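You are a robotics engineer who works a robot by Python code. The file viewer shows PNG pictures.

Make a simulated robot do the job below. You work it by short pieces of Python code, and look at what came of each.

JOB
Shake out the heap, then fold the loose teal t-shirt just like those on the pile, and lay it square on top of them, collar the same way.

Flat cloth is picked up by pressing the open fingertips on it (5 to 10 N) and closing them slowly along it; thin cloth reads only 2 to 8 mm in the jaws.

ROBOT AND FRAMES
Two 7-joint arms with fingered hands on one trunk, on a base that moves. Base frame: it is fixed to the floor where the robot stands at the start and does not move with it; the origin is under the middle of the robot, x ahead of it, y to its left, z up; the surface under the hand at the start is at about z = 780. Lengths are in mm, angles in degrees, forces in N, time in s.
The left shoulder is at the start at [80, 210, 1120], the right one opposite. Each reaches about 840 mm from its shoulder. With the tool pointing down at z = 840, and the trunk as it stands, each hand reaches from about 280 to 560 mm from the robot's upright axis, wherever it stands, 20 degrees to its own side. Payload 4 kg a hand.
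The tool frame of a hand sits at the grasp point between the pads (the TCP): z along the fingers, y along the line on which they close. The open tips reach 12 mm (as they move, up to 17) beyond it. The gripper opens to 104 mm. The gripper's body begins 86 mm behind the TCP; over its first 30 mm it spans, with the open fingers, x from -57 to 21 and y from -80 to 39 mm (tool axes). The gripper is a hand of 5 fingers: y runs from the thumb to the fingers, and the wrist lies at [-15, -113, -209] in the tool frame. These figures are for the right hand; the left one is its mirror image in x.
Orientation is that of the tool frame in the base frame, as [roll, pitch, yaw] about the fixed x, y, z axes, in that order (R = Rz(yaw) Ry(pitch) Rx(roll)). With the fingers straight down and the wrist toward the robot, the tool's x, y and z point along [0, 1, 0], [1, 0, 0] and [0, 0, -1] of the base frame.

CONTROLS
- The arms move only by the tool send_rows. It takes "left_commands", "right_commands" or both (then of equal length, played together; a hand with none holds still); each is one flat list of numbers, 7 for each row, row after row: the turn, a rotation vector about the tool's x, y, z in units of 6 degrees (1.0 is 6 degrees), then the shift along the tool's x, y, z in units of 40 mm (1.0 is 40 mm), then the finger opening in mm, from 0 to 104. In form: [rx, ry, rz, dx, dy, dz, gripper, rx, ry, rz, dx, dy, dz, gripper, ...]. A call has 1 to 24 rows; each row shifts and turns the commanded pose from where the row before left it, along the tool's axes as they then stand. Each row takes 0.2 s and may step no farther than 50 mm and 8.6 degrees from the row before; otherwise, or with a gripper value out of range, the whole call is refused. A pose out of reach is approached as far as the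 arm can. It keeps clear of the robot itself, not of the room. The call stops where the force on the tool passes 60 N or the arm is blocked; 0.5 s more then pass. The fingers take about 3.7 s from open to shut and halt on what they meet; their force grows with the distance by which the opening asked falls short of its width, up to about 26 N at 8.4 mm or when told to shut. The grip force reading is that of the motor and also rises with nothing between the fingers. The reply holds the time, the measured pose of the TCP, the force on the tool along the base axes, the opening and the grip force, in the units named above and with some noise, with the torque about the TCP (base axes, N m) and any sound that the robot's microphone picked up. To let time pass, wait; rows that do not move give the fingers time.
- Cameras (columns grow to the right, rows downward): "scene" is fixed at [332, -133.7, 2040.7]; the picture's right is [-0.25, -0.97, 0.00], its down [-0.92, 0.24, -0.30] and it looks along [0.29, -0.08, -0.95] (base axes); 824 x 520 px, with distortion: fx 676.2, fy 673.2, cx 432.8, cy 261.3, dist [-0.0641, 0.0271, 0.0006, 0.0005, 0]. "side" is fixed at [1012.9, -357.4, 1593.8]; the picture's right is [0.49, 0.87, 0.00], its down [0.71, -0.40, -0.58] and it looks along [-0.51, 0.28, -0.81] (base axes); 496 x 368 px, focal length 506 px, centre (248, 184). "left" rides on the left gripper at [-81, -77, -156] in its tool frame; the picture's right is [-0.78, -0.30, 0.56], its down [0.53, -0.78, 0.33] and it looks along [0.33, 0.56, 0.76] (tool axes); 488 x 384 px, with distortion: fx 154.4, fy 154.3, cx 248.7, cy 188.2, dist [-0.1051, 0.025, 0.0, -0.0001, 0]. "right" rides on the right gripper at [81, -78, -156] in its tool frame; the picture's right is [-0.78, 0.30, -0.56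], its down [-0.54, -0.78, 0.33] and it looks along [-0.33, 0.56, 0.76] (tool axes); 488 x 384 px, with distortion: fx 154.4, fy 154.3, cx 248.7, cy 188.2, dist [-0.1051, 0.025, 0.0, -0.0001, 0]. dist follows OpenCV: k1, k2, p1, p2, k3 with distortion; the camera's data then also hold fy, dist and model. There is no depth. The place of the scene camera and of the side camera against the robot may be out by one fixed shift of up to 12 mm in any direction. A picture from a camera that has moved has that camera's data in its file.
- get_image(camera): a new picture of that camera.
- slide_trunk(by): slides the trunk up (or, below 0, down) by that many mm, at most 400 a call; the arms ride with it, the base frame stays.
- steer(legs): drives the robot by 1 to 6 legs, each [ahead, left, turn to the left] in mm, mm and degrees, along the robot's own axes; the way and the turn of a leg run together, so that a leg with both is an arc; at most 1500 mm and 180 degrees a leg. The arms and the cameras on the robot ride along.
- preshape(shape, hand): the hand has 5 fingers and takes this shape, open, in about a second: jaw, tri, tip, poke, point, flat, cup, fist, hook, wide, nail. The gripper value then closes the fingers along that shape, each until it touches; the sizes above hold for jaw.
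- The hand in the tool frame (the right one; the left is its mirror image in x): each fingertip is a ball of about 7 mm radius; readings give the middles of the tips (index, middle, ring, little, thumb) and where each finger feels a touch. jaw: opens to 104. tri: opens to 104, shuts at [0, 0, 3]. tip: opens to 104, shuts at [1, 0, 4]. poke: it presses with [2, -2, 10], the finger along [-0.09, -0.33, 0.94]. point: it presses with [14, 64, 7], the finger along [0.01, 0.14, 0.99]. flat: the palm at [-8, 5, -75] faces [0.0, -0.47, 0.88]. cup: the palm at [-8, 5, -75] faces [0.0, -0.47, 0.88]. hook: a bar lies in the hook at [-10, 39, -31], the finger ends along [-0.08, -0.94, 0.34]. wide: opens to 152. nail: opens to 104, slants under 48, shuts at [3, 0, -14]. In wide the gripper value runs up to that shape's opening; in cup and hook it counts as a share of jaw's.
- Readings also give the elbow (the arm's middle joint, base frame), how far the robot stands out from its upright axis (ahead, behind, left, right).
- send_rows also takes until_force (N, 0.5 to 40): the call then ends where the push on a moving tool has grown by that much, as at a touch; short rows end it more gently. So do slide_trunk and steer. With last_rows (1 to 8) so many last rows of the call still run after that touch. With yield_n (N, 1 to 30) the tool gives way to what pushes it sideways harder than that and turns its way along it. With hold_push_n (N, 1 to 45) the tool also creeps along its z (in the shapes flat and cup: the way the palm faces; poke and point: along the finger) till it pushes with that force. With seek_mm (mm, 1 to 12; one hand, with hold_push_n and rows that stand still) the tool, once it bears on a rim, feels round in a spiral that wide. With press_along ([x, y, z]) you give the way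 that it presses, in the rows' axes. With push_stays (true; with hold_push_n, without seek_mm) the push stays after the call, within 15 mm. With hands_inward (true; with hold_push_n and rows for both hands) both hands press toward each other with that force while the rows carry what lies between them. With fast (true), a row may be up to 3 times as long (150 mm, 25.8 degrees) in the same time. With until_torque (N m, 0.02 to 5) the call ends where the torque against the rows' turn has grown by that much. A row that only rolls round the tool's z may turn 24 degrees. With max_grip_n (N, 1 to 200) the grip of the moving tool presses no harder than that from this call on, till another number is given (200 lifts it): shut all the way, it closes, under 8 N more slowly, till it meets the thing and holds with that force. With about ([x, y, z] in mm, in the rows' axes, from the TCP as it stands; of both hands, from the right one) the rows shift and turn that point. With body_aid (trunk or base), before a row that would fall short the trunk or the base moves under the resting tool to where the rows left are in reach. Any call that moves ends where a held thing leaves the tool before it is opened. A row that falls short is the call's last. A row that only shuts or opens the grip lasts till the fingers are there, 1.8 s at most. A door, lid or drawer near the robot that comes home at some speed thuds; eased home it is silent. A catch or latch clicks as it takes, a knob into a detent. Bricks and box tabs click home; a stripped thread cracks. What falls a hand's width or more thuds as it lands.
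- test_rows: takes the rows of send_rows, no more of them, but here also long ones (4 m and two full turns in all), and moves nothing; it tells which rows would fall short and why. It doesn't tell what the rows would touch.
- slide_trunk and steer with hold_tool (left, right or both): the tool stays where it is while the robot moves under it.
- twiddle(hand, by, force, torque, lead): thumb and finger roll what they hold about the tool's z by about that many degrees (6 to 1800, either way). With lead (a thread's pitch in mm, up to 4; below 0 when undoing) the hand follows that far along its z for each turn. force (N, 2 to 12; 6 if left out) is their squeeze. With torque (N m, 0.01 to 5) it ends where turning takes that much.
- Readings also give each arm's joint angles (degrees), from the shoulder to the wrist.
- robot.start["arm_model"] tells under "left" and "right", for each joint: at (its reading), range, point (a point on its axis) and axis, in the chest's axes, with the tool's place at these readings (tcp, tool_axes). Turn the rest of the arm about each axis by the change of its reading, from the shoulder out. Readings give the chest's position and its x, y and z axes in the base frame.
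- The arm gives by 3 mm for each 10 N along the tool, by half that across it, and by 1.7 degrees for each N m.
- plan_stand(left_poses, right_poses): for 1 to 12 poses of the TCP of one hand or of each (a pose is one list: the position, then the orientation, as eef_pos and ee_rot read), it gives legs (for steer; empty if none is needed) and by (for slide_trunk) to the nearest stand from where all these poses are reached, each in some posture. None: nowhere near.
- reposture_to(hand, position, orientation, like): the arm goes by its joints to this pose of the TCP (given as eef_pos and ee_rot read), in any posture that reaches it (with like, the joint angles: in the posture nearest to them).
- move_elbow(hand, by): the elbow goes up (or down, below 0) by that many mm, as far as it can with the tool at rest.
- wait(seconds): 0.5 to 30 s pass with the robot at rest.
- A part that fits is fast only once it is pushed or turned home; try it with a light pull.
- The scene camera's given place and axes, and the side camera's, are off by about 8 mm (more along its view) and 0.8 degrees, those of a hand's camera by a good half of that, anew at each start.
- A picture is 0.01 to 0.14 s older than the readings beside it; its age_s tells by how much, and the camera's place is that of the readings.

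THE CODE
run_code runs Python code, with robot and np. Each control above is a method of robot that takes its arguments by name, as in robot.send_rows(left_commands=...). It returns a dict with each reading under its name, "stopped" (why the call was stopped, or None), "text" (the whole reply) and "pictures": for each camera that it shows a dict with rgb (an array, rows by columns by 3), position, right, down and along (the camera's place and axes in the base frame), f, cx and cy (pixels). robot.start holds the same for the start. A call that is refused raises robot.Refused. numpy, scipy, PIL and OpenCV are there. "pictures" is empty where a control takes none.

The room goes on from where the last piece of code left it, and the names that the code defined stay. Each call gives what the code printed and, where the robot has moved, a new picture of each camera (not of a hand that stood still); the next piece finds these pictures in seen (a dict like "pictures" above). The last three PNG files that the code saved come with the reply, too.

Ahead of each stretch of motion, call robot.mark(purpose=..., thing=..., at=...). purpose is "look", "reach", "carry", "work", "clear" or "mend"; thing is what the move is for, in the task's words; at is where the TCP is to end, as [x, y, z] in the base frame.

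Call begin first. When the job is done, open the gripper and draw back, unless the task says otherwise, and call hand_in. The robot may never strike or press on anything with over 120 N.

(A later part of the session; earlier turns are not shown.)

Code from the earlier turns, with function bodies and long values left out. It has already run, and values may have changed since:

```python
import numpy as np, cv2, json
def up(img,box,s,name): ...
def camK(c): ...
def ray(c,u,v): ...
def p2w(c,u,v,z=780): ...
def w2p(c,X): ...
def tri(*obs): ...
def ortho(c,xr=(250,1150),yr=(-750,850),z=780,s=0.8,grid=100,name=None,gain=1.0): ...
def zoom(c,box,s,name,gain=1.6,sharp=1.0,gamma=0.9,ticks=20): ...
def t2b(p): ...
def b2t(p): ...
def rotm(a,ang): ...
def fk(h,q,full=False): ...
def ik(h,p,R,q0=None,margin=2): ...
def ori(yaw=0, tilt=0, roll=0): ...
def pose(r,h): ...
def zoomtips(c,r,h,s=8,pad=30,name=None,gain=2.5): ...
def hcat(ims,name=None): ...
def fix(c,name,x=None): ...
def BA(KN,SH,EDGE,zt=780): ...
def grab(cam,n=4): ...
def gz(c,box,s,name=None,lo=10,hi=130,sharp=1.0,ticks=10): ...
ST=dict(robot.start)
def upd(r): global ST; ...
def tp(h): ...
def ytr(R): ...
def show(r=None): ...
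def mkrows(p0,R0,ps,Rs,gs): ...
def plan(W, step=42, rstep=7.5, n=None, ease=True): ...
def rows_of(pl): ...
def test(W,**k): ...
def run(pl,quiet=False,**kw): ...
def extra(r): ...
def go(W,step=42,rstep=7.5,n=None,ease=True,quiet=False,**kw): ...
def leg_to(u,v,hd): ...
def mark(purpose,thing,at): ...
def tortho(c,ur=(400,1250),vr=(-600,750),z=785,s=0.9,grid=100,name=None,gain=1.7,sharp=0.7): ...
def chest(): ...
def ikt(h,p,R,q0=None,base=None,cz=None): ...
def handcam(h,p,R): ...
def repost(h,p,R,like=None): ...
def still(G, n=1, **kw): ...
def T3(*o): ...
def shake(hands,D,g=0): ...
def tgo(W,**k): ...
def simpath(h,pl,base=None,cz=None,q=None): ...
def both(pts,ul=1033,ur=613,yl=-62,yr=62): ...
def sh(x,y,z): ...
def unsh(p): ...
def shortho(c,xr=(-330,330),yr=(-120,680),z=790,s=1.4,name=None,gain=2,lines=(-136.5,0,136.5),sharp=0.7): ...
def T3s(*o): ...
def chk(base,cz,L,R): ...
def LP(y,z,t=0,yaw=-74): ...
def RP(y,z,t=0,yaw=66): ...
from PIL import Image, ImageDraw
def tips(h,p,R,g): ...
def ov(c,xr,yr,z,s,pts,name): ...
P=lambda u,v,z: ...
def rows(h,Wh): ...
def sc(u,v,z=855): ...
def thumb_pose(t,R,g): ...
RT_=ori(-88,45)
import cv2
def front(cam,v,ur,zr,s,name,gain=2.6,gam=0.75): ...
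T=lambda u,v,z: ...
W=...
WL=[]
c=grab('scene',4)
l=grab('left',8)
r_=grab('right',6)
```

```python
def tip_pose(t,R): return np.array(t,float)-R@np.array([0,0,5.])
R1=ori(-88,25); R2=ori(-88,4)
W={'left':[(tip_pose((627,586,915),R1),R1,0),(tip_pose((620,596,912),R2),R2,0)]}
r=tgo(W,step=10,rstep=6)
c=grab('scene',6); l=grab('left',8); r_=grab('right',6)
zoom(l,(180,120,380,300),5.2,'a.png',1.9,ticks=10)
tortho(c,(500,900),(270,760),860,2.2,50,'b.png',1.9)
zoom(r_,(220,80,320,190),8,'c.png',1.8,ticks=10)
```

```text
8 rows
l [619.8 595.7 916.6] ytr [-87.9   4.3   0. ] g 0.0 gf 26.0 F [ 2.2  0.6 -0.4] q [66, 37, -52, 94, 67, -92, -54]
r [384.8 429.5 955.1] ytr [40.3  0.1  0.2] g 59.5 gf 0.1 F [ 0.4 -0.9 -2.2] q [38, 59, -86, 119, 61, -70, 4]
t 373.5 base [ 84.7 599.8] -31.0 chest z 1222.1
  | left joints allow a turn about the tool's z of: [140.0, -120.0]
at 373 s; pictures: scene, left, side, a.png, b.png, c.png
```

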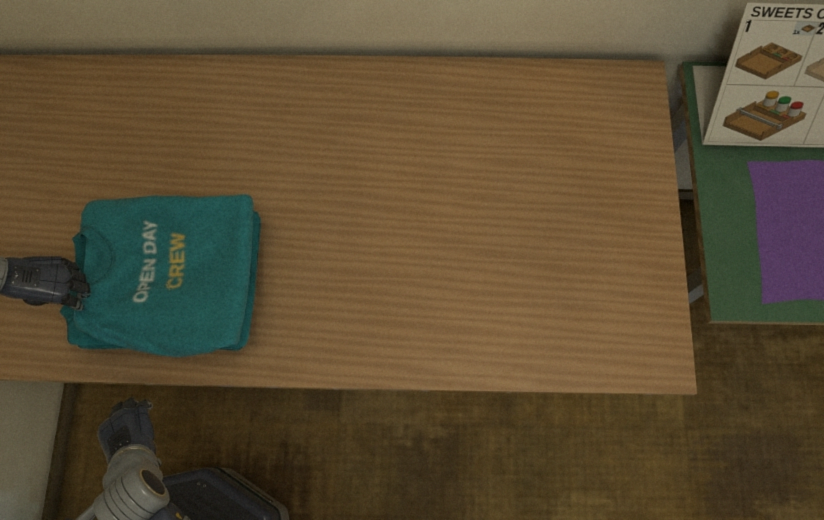

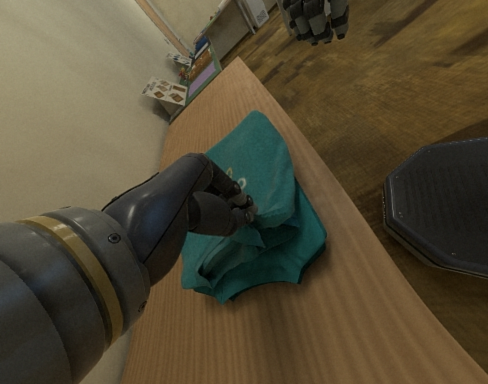

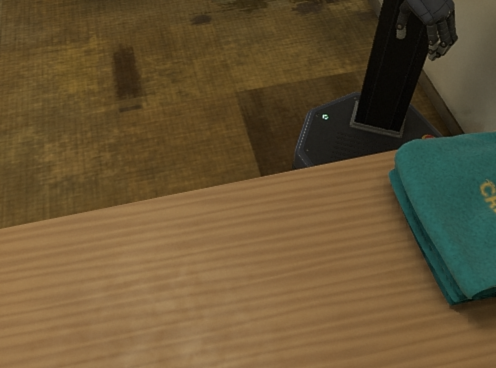

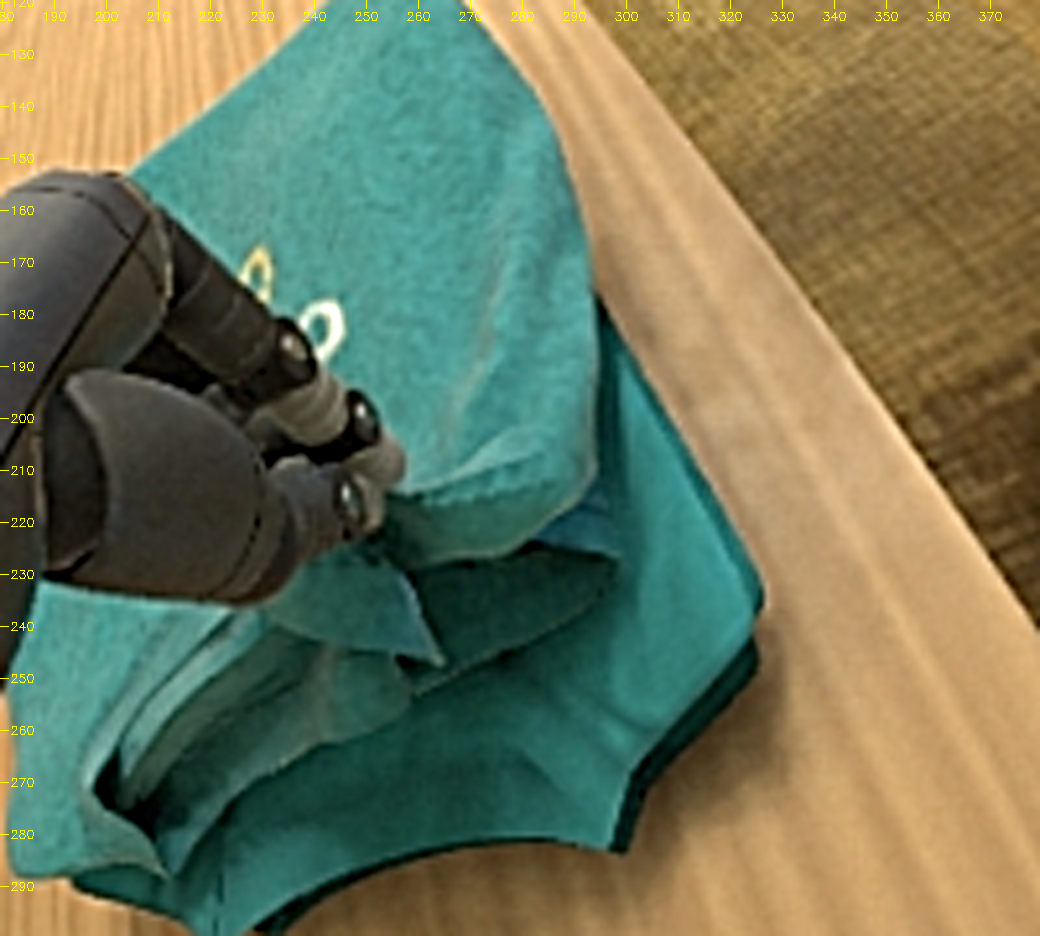

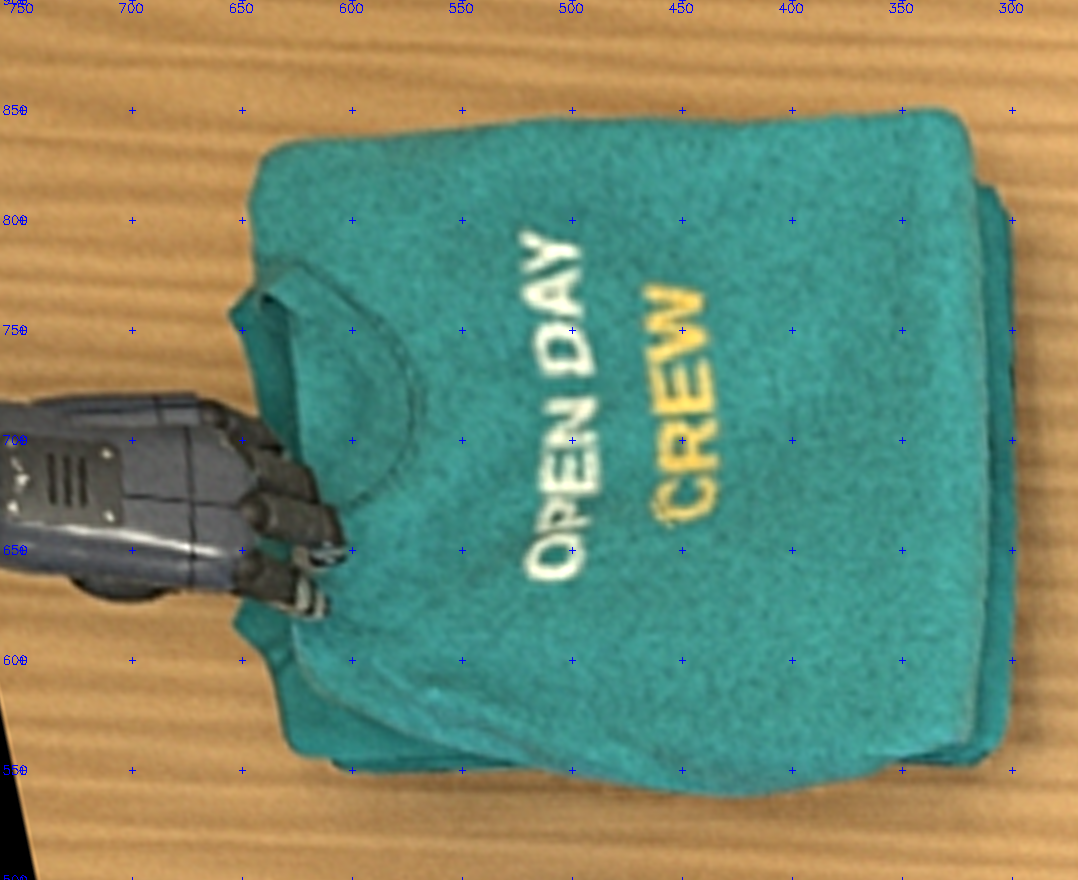

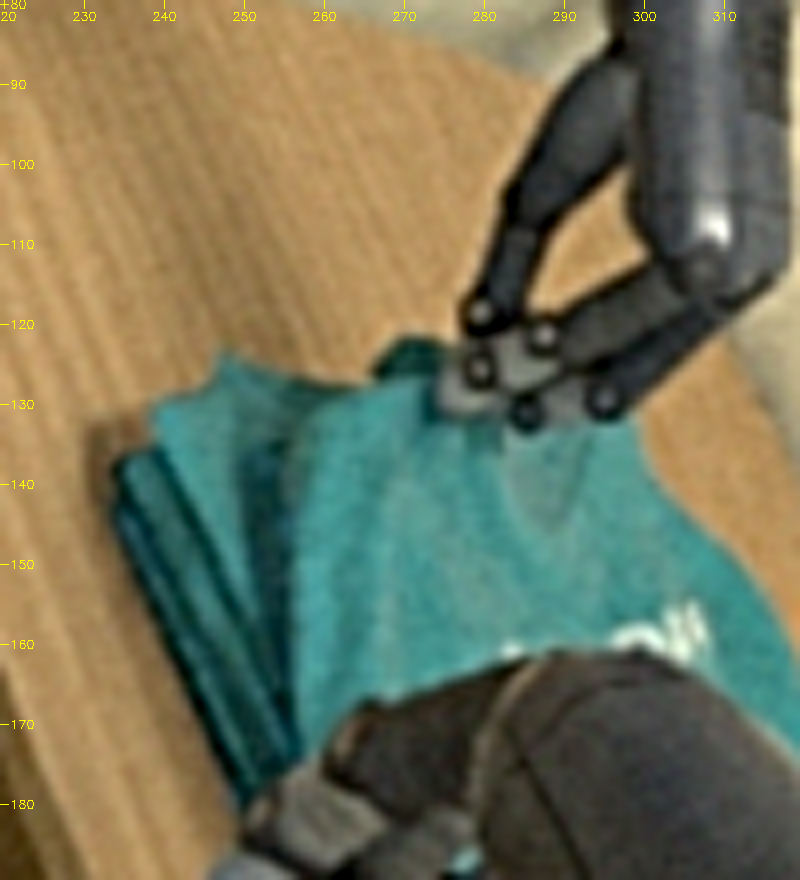

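```python
print(T3((l,264,247),(r_,266.5,126)))
cp=b2t(np.array(l['position']))
for px in [(264,247),(258,254),(240,263),(260,229),(282,224),(294,210),(298,227)]:
    q=b2t(p2w(l,*px,850)); d=q-cp
    print(px,[np.round(cp+d*(z-cp[2])/d[2]).tolist() for z in (850,865,880,895)])
R3=ori(-88,-8); R4=ori(-88,-14)
W={'left':[(tip_pose((610,601,900),R3),R3,0),(tip_pose((604,606,884),R4),R4,0)]}
r=tgo(W,step=8,rstep=5)
c=grab('scene',6); l=grab('left',8); r_=grab('right',6)
zoom(l,(180,120,380,300),5.2,'a.png',1.9,ticks=10)
tortho(c,(500,900),(270,760),860,2.2,50,'b.png',1.9)
zoom(r_,(220,80,320,190),8,'c.png',1.8,ticks=10)
```

```text
([633.0, 627.0, 874.0], [0.7, 0.7])
(264, 247) [[645.0, 620.0, 850.0], [638.0, 624.0, 865.0], [630.0, 629.0, 880.0], [623.0, 633.0, 895.0]]
(258, 254) [[658.0, 626.0, 850.0], [650.0, 630.0, 865.0], [641.0, 634.0, 880.0], [633.0, 638.0, 895.0]]
(240, 263) [[694.0, 629.0, 850.0], [683.0, 632.0, 865.0], [672.0, 636.0, 880.0], [661.0, 640.0, 895.0]]
(260, 229) [[643.0, 591.0, 850.0], [636.0, 598.0, 865.0], [628.0, 604.0, 880.0], [621.0, 610.0, 895.0]]
(282, 224) [[606.0, 600.0, 850.0], [601.0, 605.0, 865.0], [597.0, 611.0, 880.0], [592.0, 617.0, 895.0]]
(294, 210) [[581.0, 588.0, 850.0], [578.0, 595.0, 865.0], [575.0, 602.0, 880.0], [572.0, 608.0, 895.0]]
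(298, 227) [[586.0, 614.0, 850.0], [583.0, 619.0, 865.0], [579.0, 623.0, 880.0], [576.0, 628.0, 895.0]]
6 rows
l [604.4 605.  888.9] ytr [-88.3 -14.2   0. ] g 0.0 gf 25.9 F [0.9 0.5 0.7] q [61, 41, -61, 95, 55, -97, -44]
r [384.8 429.3 955.1] ytr [40.3  0.1  0.2] g 59.5 gf 0.0 F [ 1.  -0.6 -2.3] q [38, 59, -86, 119, 61, -70, 4]
t 374.9 base [ 84.8 599.8] -31.0 chest z 1222.2
  | left joints allow a turn about the tool's z of: [150.0, -120.0]
at 375 s; pictures: scene, left, side, a.png, b.png, c.png
```

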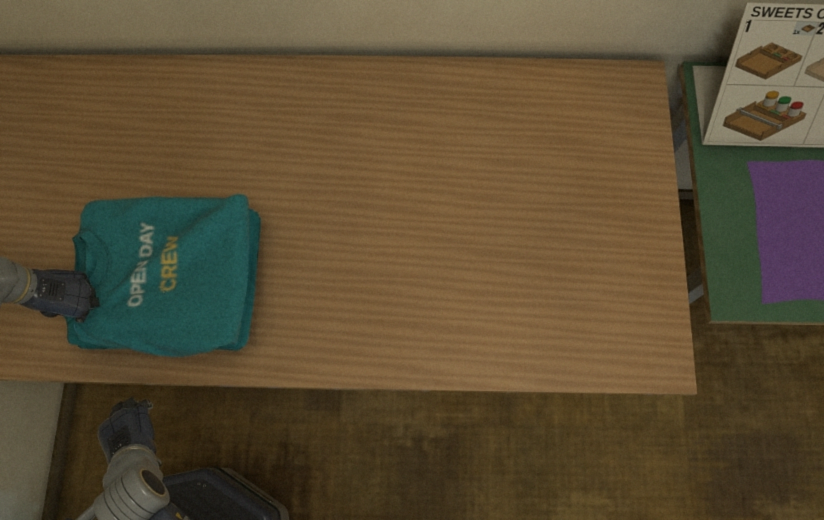

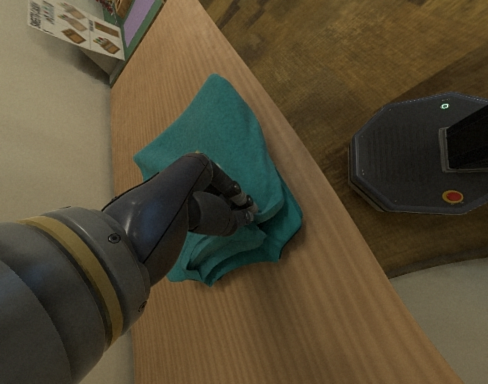

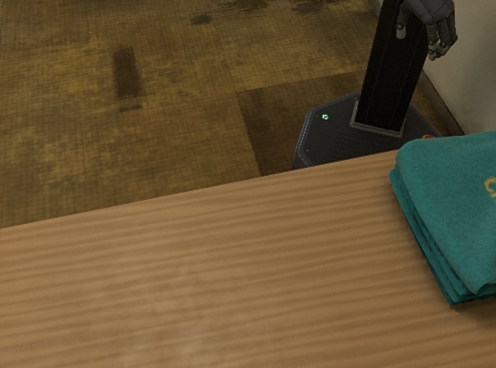

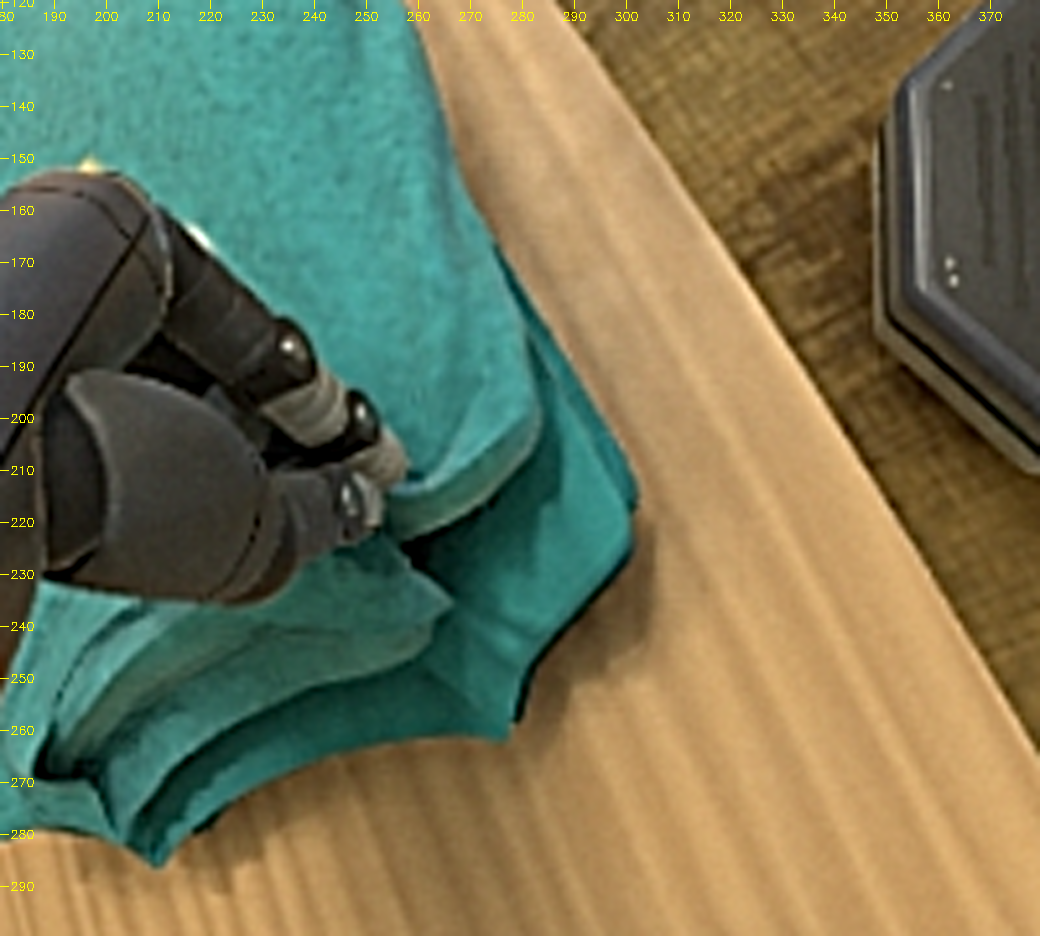

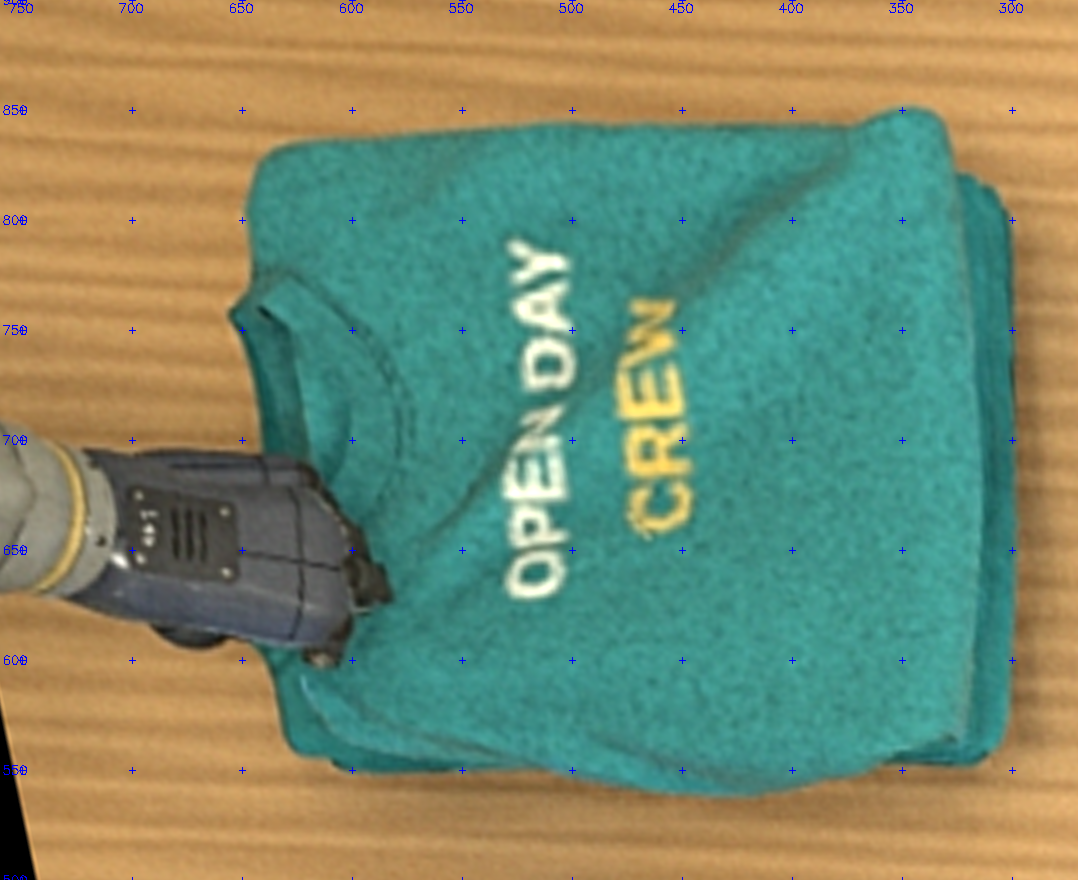

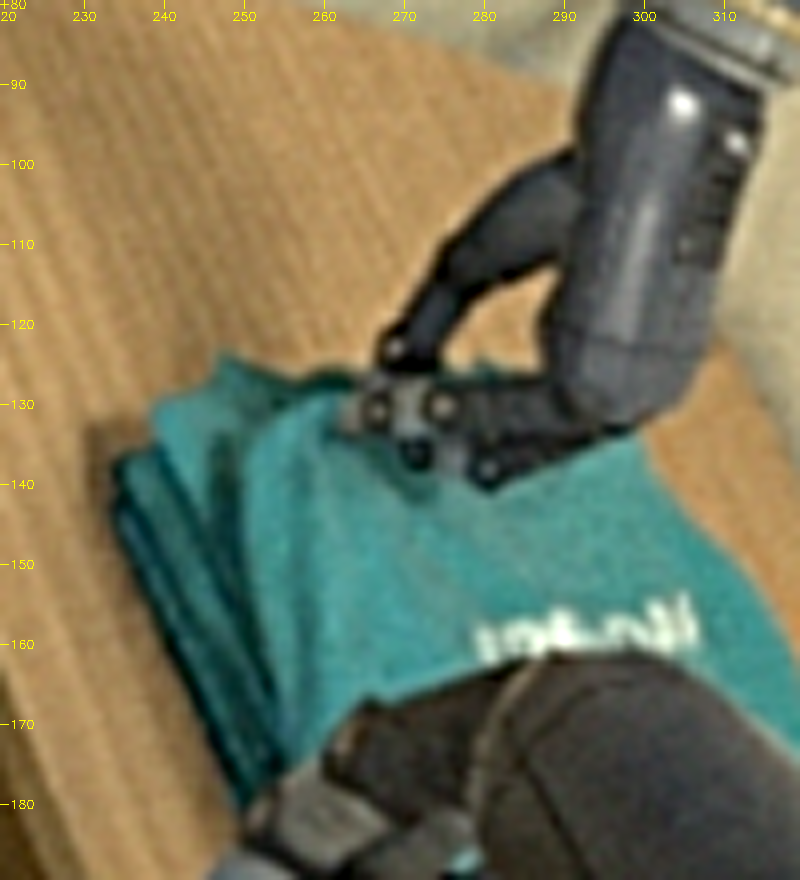

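```python
R5=ori(-88,-8)
W={'left':[(tip_pose((607,605,872),R5),R5,0),(tip_pose((608,605,863),R5),R5,0)]}
r=tgo(W,step=8,rstep=5)
mark('clear','teal t-shirt, near shoulder',np.array([610,690,930.]))
WL=[]
for i in range(1,7):
    g=5.6*i
    WL.append((tip_pose((608,605+max(0,g-6)*0.5,863+max(0,i-2)*1.0),R5),R5,g))
r=go({'left':WL},n=6,ease=False,quiet=True)
R6=ori(-88,0)
W={'left':[(P(608,636,880),R5,36),(P(612,668,905),R6,40),(P(625,715,935),ori(-88,10),44)]}
r=tgo(W,step=16,rstep=5)
c=grab('scene',8); l=grab('left',8); r_=grab('right',6)
zoom(l,(170,120,370,300),5.2,'a.png',1.9,ticks=10)
tortho(c,(500,900),(270,760),855,2.2,50,'b.png',1.9)
zoom(r_,(220,80,320,190),8,'c.png',1.8,ticks=10)
```

```text
3 rows
l [607.8 604.3 868.7] ytr [-87.8  -8.1  -0.1] g 0.0 gf 26.0 F [ 2.6 -0.2  1.9] q [65, 36, -60, 94, 56, -92, -50]
r [384.8 429.3 955. ] ytr [40.3  0.1  0.2] g 59.5 gf 0.0 F [ 1.1 -1.  -1. ] q [38, 59, -86, 119, 61, -70, 4]
t 375.9 base [ 84.8 599.8] -31.0 chest z 1222.2
  | left joints allow a turn about the tool's z of: [150.0, -130.0]
8 rows
l [624.7 715.5 935.9] ytr [-87.9   9.9   0.5] g 43.0 gf 0.0 F [ 0.4 -1.2  0.5] q [82, 40, -47, 89, 79, -103, -69]
r [384.8 429.7 955.1] ytr [40.3 -0.   0.1] g 59.5 gf 0.1 F [ 0.9 -1.9 -1.8] q [38, 59, -86, 119, 61, -70, 4]
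t 379.6 base [ 84.8 599.8] -31.0 chest z 1221.7
  | left joints allow a turn about the tool's z of: [130.0, -130.0]
at 380 s; pictures: scene, left, side, a.png, b.png, c.png
```

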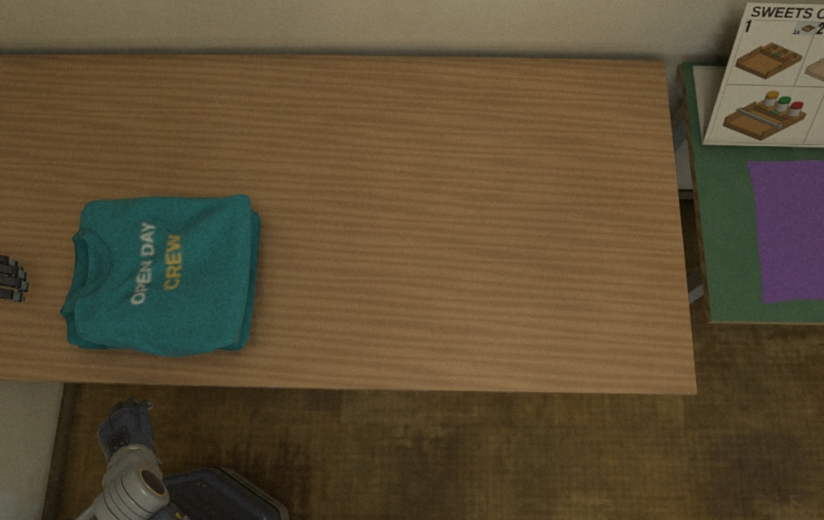

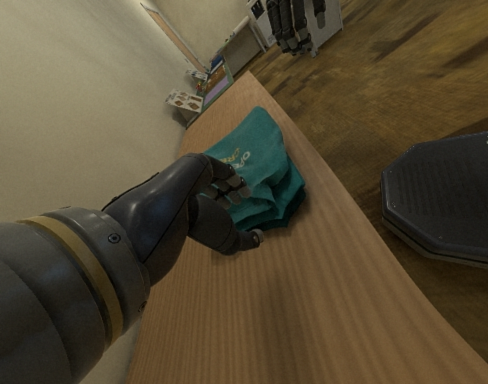

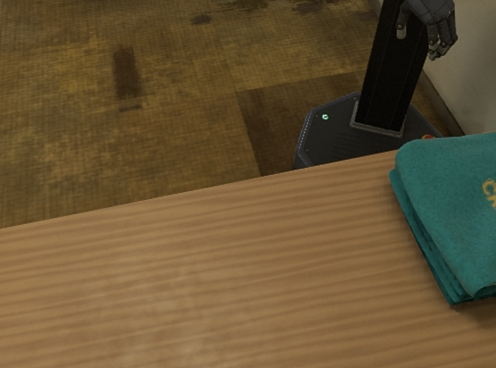

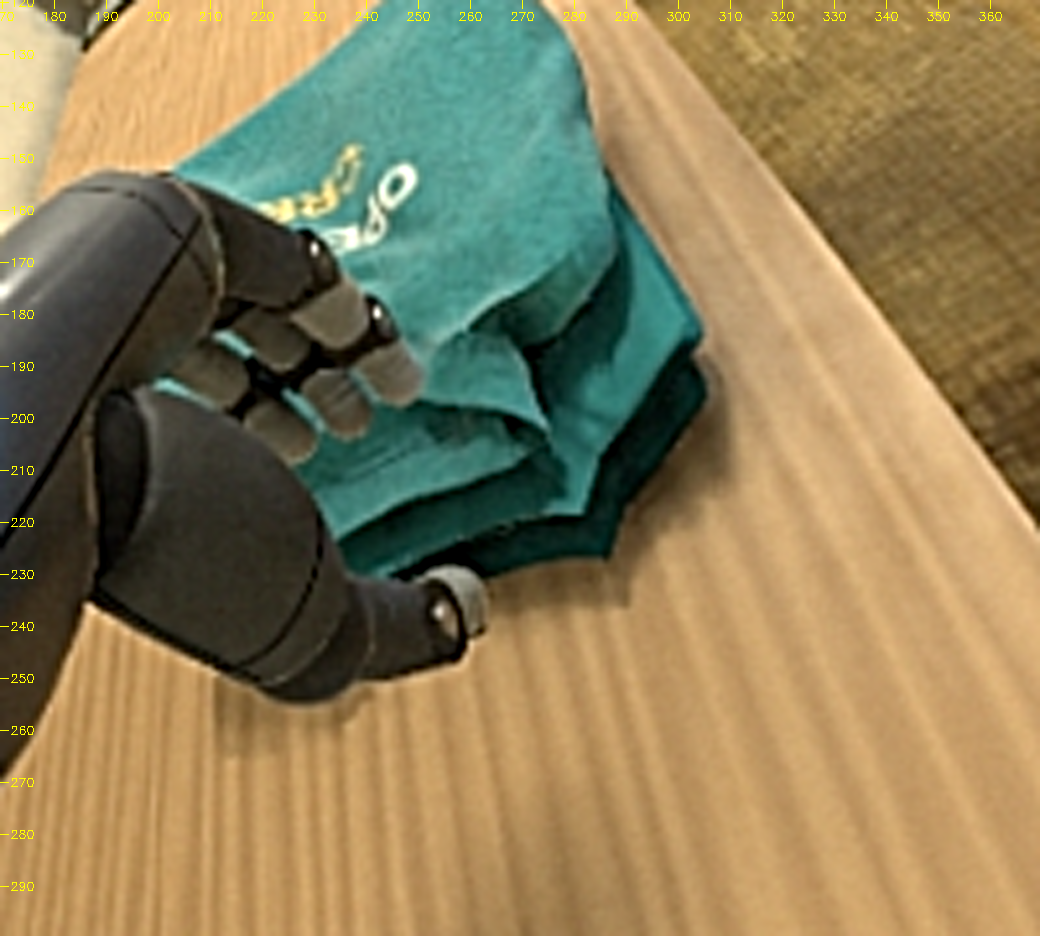

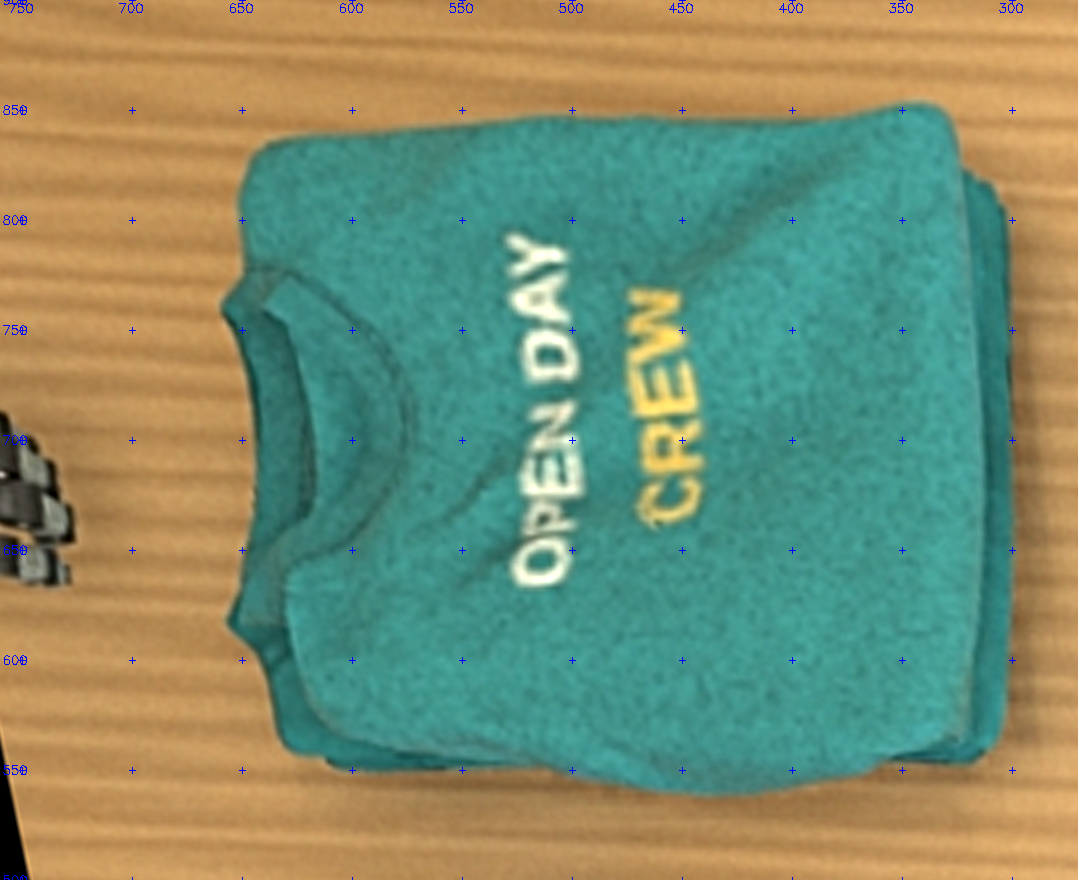

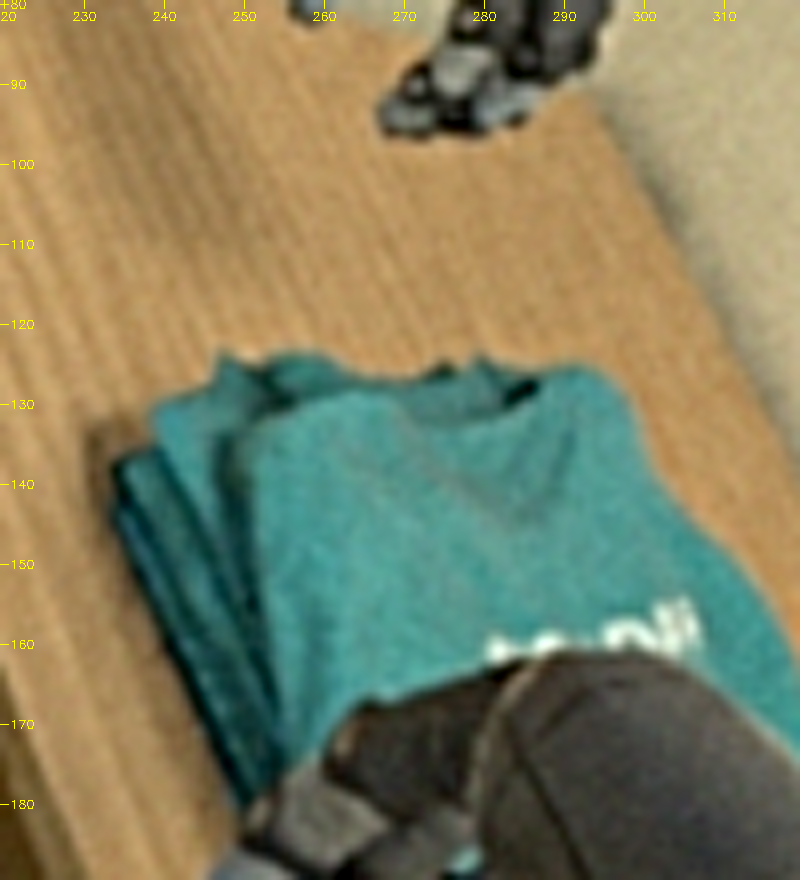

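```python
c=grab('scene',10); s=grab('side',10); r_=grab('right',8); l=grab('left',8)
zoom(c,(50,180,280,370),5,'a.png',1.9,ticks=10)
zoom(s,(375,115,496,320),5.5,'b.png',1.7,ticks=10)
zoom(r_,(220,110,350,240),8,'c.png',1.8,ticks=10)
print('far fold corner',T3((c,249,197),(s,473,296)))
print('near fold corner',T3((c,240,341),(s,397,152)))
print('O',T3((c,138,300),(l,246.5,154)))
print('C',T3((c,171,285),(l,236,151)), T3((c,171,285),(s,489,188)))
```

```text
far fold corner ([847.0, 329.0, 855.0], [1.1, 1.1])
near fold corner ([568.0, 318.0, 871.0], [5.9, 5.9])
O ([638.0, 507.0, 868.0], [0.6, 0.6])
C ([670.0, 453.0, 860.0], [1.1, 1.1]) ([671.0, 457.0, 854.0], [0.7, 0.7])
at 380 s; pictures: a.png, b.png, c.png
```

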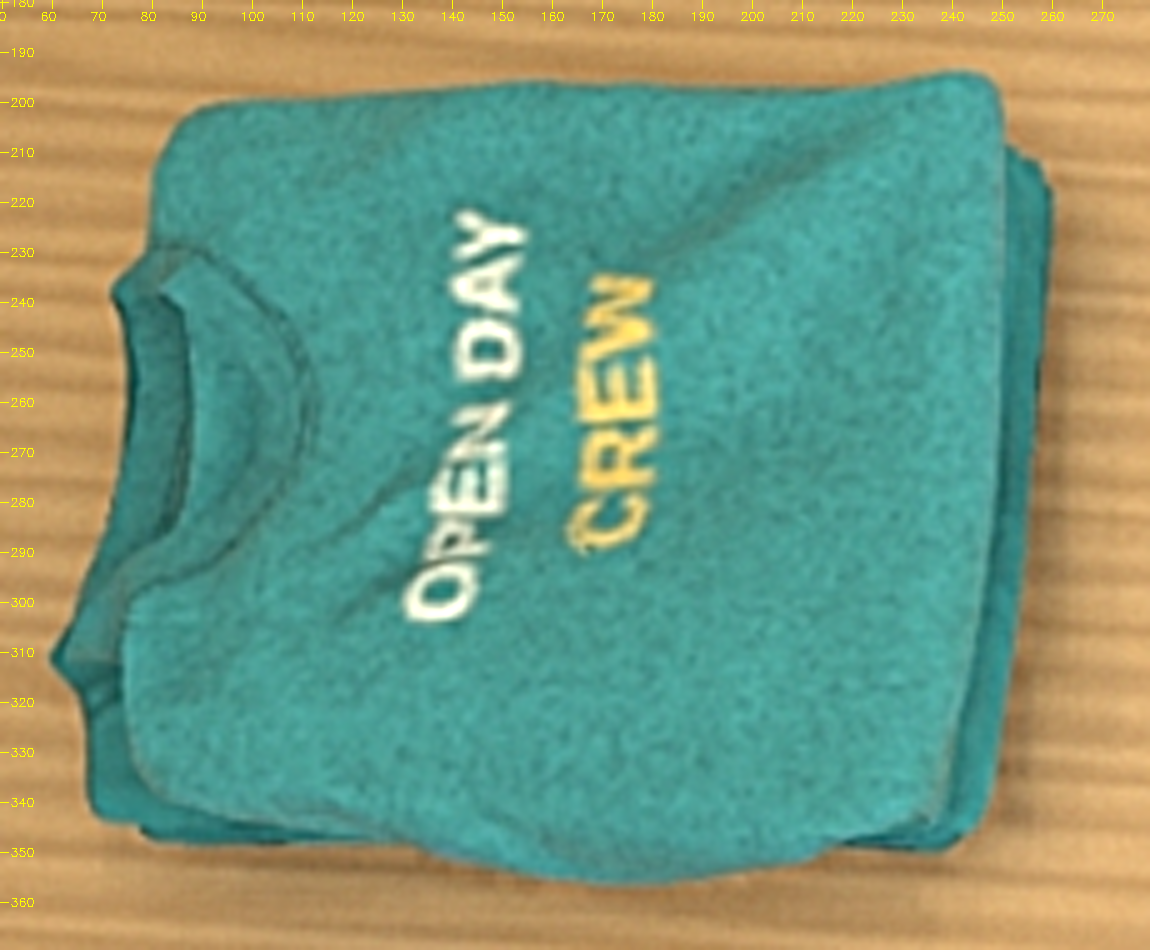

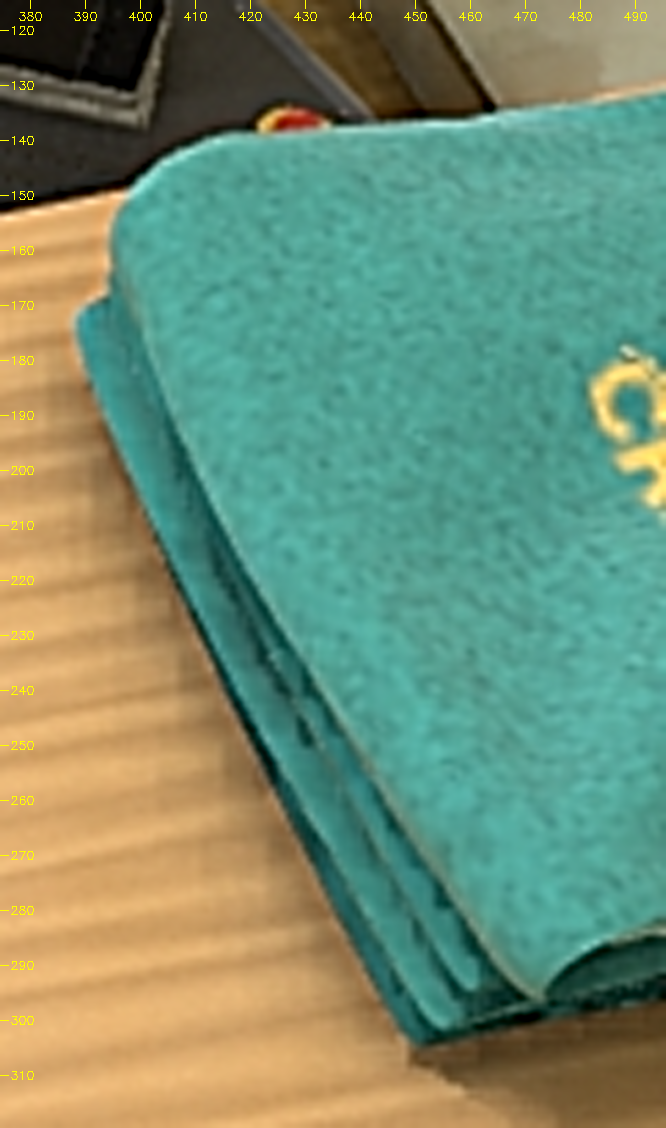

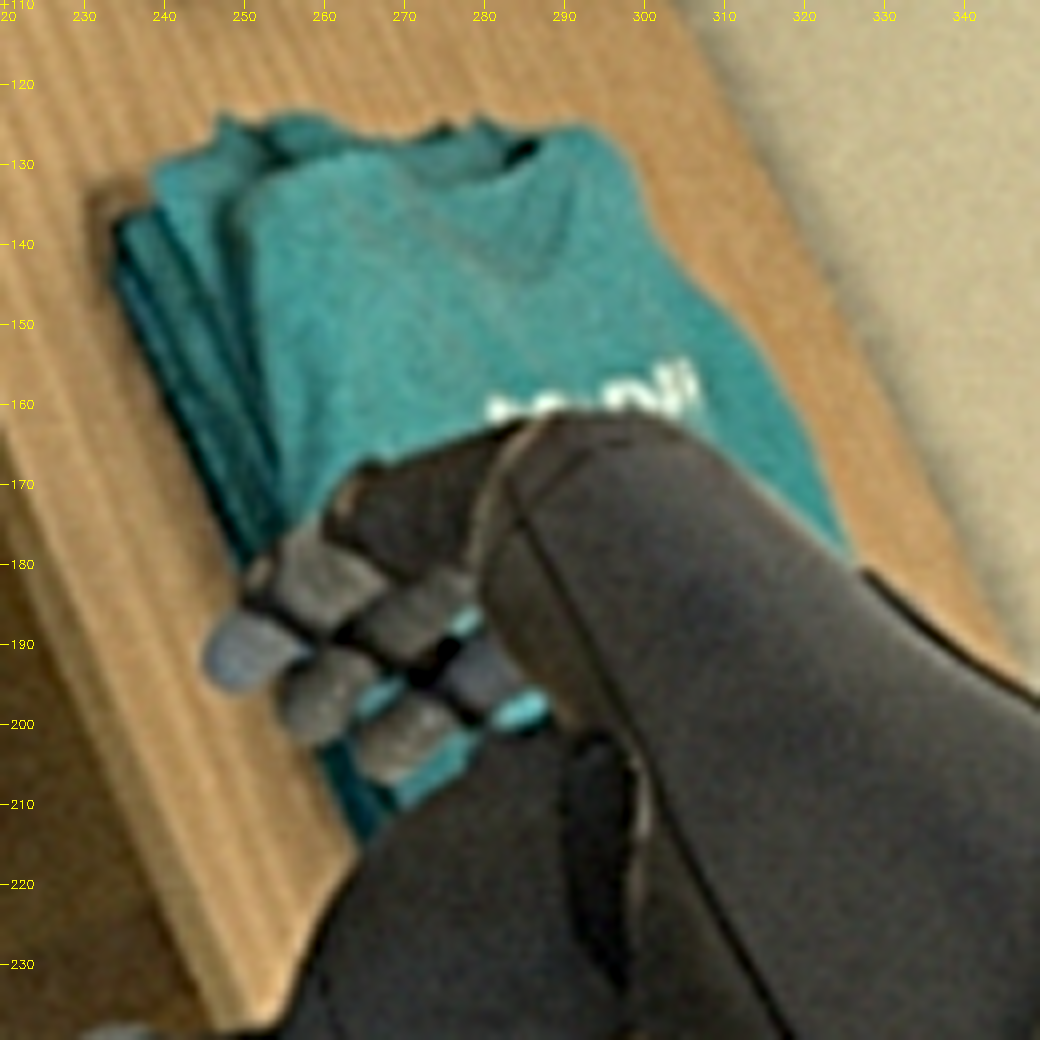

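```python
RK=ori(4,48)
print(ikt('right',P(495,432,858),RK,ST['right_joint angles']), ikt('right',P(575,432,850),RK,ST['right_joint angles']))
mark('work','teal t-shirt, near edge squared to the pile',np.array([560,432,852.]))
W={'right':[(P(440,431,920),ori(22,22),30),(P(492,432,862),RK,4)]}
r=tgo(W,step=22,rstep=6.5)
if r is not None:
    c=grab('scene',4); r_=grab('right',12)
    zoom(r_,(100,120,370,340),4.2,'a.png',1.9,ticks=10)
    print(b2t(np.array(r_['position'])))
```

```text
(array([  64.,   26., -129.,   94.,  -82.,  -28.,  107.]), np.float64(0.0), array([ 15., 240., 959.])) (array([ -7.,   5., -31.,  79.,  46.,   3., -44.]), np.float64(0.0), array([ 47., 370., 922.]))
10 rows
l [624.9 715.3 935.7] ytr [-87.9   9.8   0.5] g 43.0 gf 0.0 F [-1.1 -0.8 -0.5] q [81, 40, -47, 89, 79, -103, -69]
r [492.5 431.6 861.6] ytr [ 3.8 48.  -0.1] g 3.5 gf 0.0 F [ 0.9 -2.1 -2.4] q [28, -21, -46, 95, 89, -18, -106]
t 383.3 base [ 84.7 599.8] -31.0 chest z 1222.3
  | right joints allow a turn about the tool's z of: [10.0, -310.0]
[317.2 500.5 909.5]
at 383 s; pictures: scene, right, side, a.png
```

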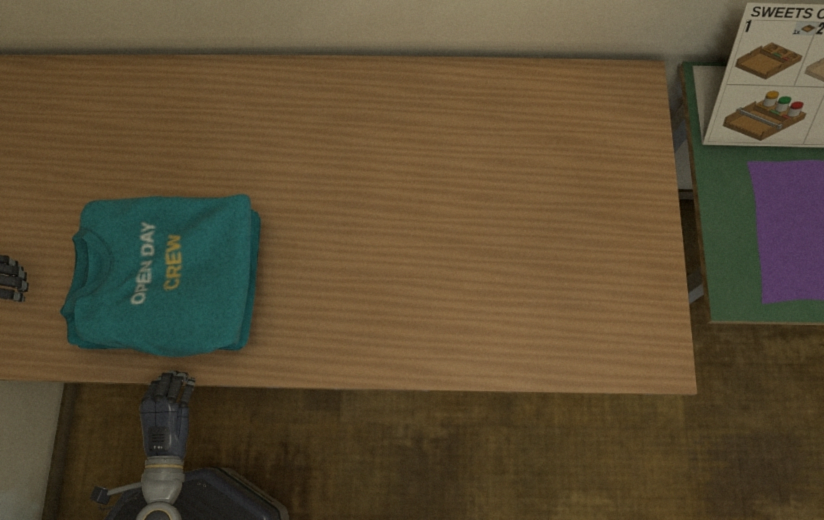

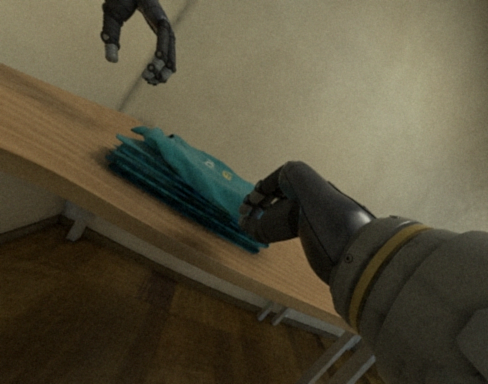

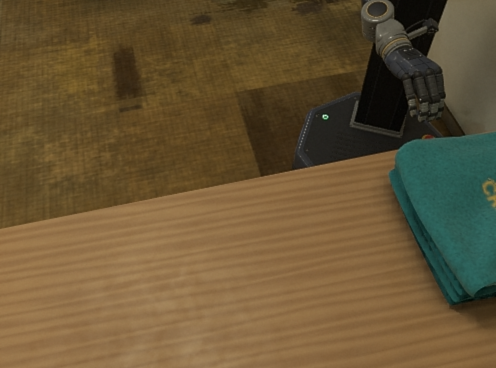

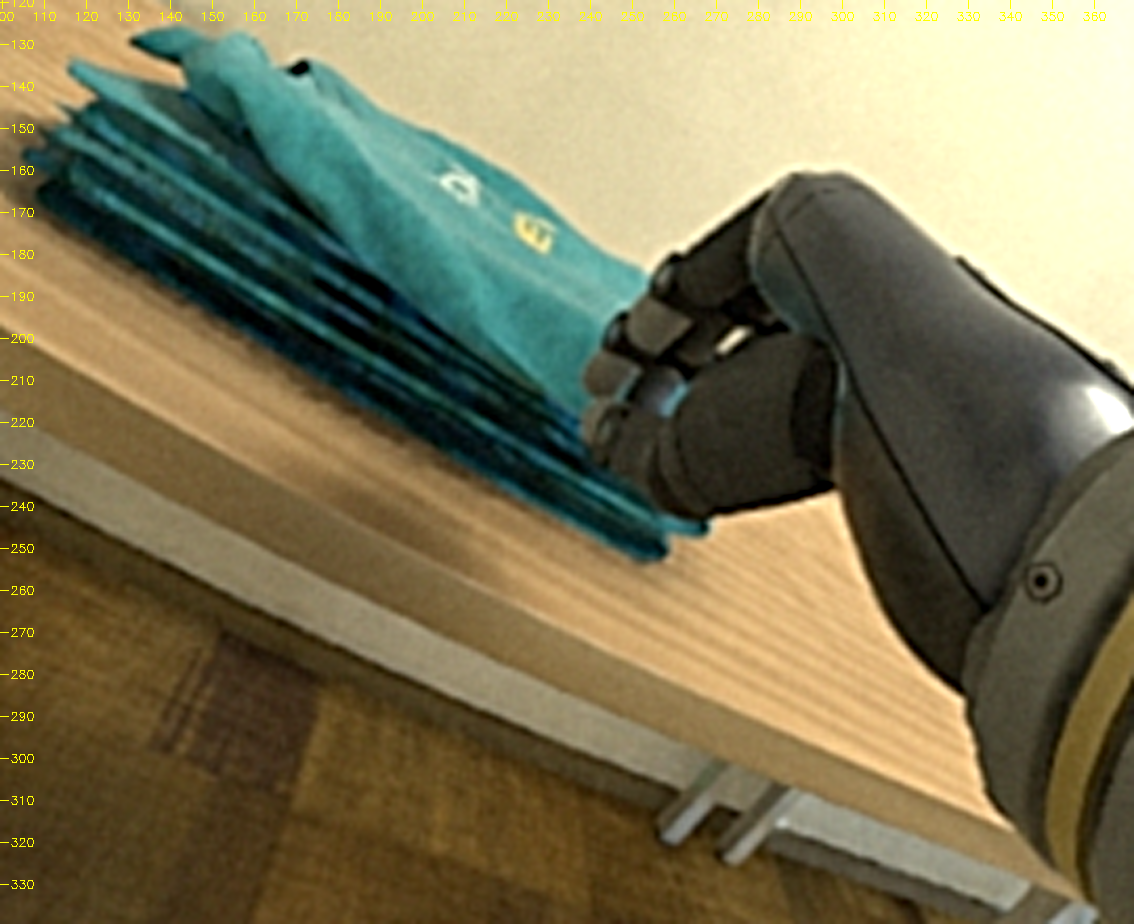

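```python
def sidev(cam,u,vr,zr,s,name,gain=2.0,gam=0.75):
    vs=np.arange(vr[1],vr[0],-1/s); zs=np.arange(zr[1],zr[0],-1/s)
    V,Z=np.meshgrid(vs,zs)
    pts=np.stack([np.full_like(V,u),V,Z],-1).reshape(-1,3)
    a=np.radians(-15.4); Rz=np.array([[np.cos(a),-np.sin(a),0],[np.sin(a),np.cos(a),0],[0,0,1]])
    d=pts@Rz.T-np.array(cam['position'])
    x=d@np.array(cam['right']); y=d@np.array(cam['down']); z=d@np.array(cam['along'])
    x/=z; y/=z; k=cam.get('dist',[0]*5); r2=x*x+y*y; f=1+k[0]*r2+k[1]*r2*r2
    px=(cam['f']*x*f+cam['cx']).reshape(V.shape).astype(np.float32); py=(cam.get('fy',cam['f'])*y*f+cam['cy']).reshape(V.shape).astype(np.float32)
    im=cv2.remap(np.asarray(cam['rgb']).astype(np.float32),px,py,cv2.INTER_CUBIC)
    im=np.clip(255*(np.clip(im*gain,0,None)/255)**gam,0,255).astype(np.uint8)
    I=Image.fromarray(im); D=ImageDraw.Draw(I)
    for v in range(int(np.ceil(vr[0]/50)*50),vr[1],50):
        D.text(((vr[1]-v)*s-8,2),str(v),fill=(255,0,0))
        for z in range(int(np.ceil(zr[0]/10)*10),zr[1],10):
            X=(vr[1]-v)*s;Y=(zr[1]-z)*s; D.line([X-2,Y,X+2,Y],fill=(255,0,0))
    for z in range(int(np.ceil(zr[0]/10)*10),zr[1],10): D.text((2,(zr[1]-z)*s-5),str(z),fill=(255,0,0))
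    I.save(name)
r_=grab('right',24)
sidev(r_,560,(300,700),(760,920),3,'a.png',gain=1.8)
```

```text
at 383 s; pictures: a.png
```

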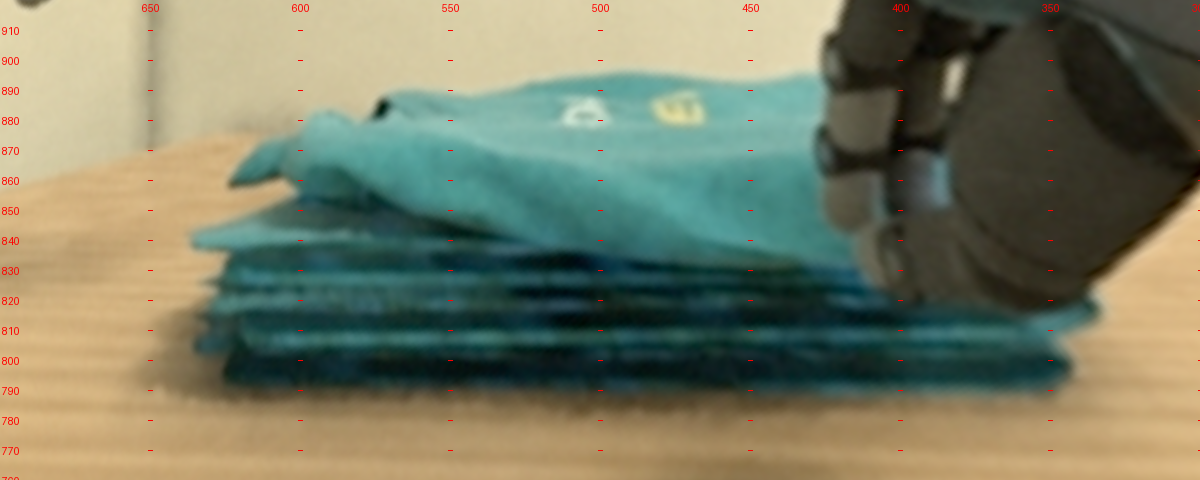

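```python
RK2=ori(4,55)
W={'right':[(P(520,438,846),RK2,0),(P(545,438,850),RK2,0),(P(572,438,858),RK2,0)]}
r=tgo(W,step=8,rstep=4)
c=grab('scene',6); r_=grab('right',12); s=grab('side',6)
tortho(c,(480,900),(270,760),855,2.2,50,'a.png',1.9)
sidev(r_,560,(300,700),(760,920),3,'b.png',gain=1.8)
zoom(s,(375,90,496,320),4.5,'c.png',1.7,ticks=10)
```

```text
11 rows
l [624.9 715.3 935.6] ytr [-87.9   9.8   0.4] g 43.0 gf 0.1 F [ 0.5  0.5 -0.7] q [81, 40, -47, 89, 79, -103, -69]
r [571.9 437.9 858.9] ytr [ 3.7 55.1  0.5] g 0.0 gf 26.6 F [ 0.6 -2.8 -4.8] q [72, -16, -90, 77, 120, -20, -137]
t 386.0 base [ 84.7 599.8] -31.0 chest z 1221.8
  | right joints allow a turn about the tool's z of: [80.0, -60.0]
at 389 s; pictures: scene, right, side, a.png, b.png, c.png
```

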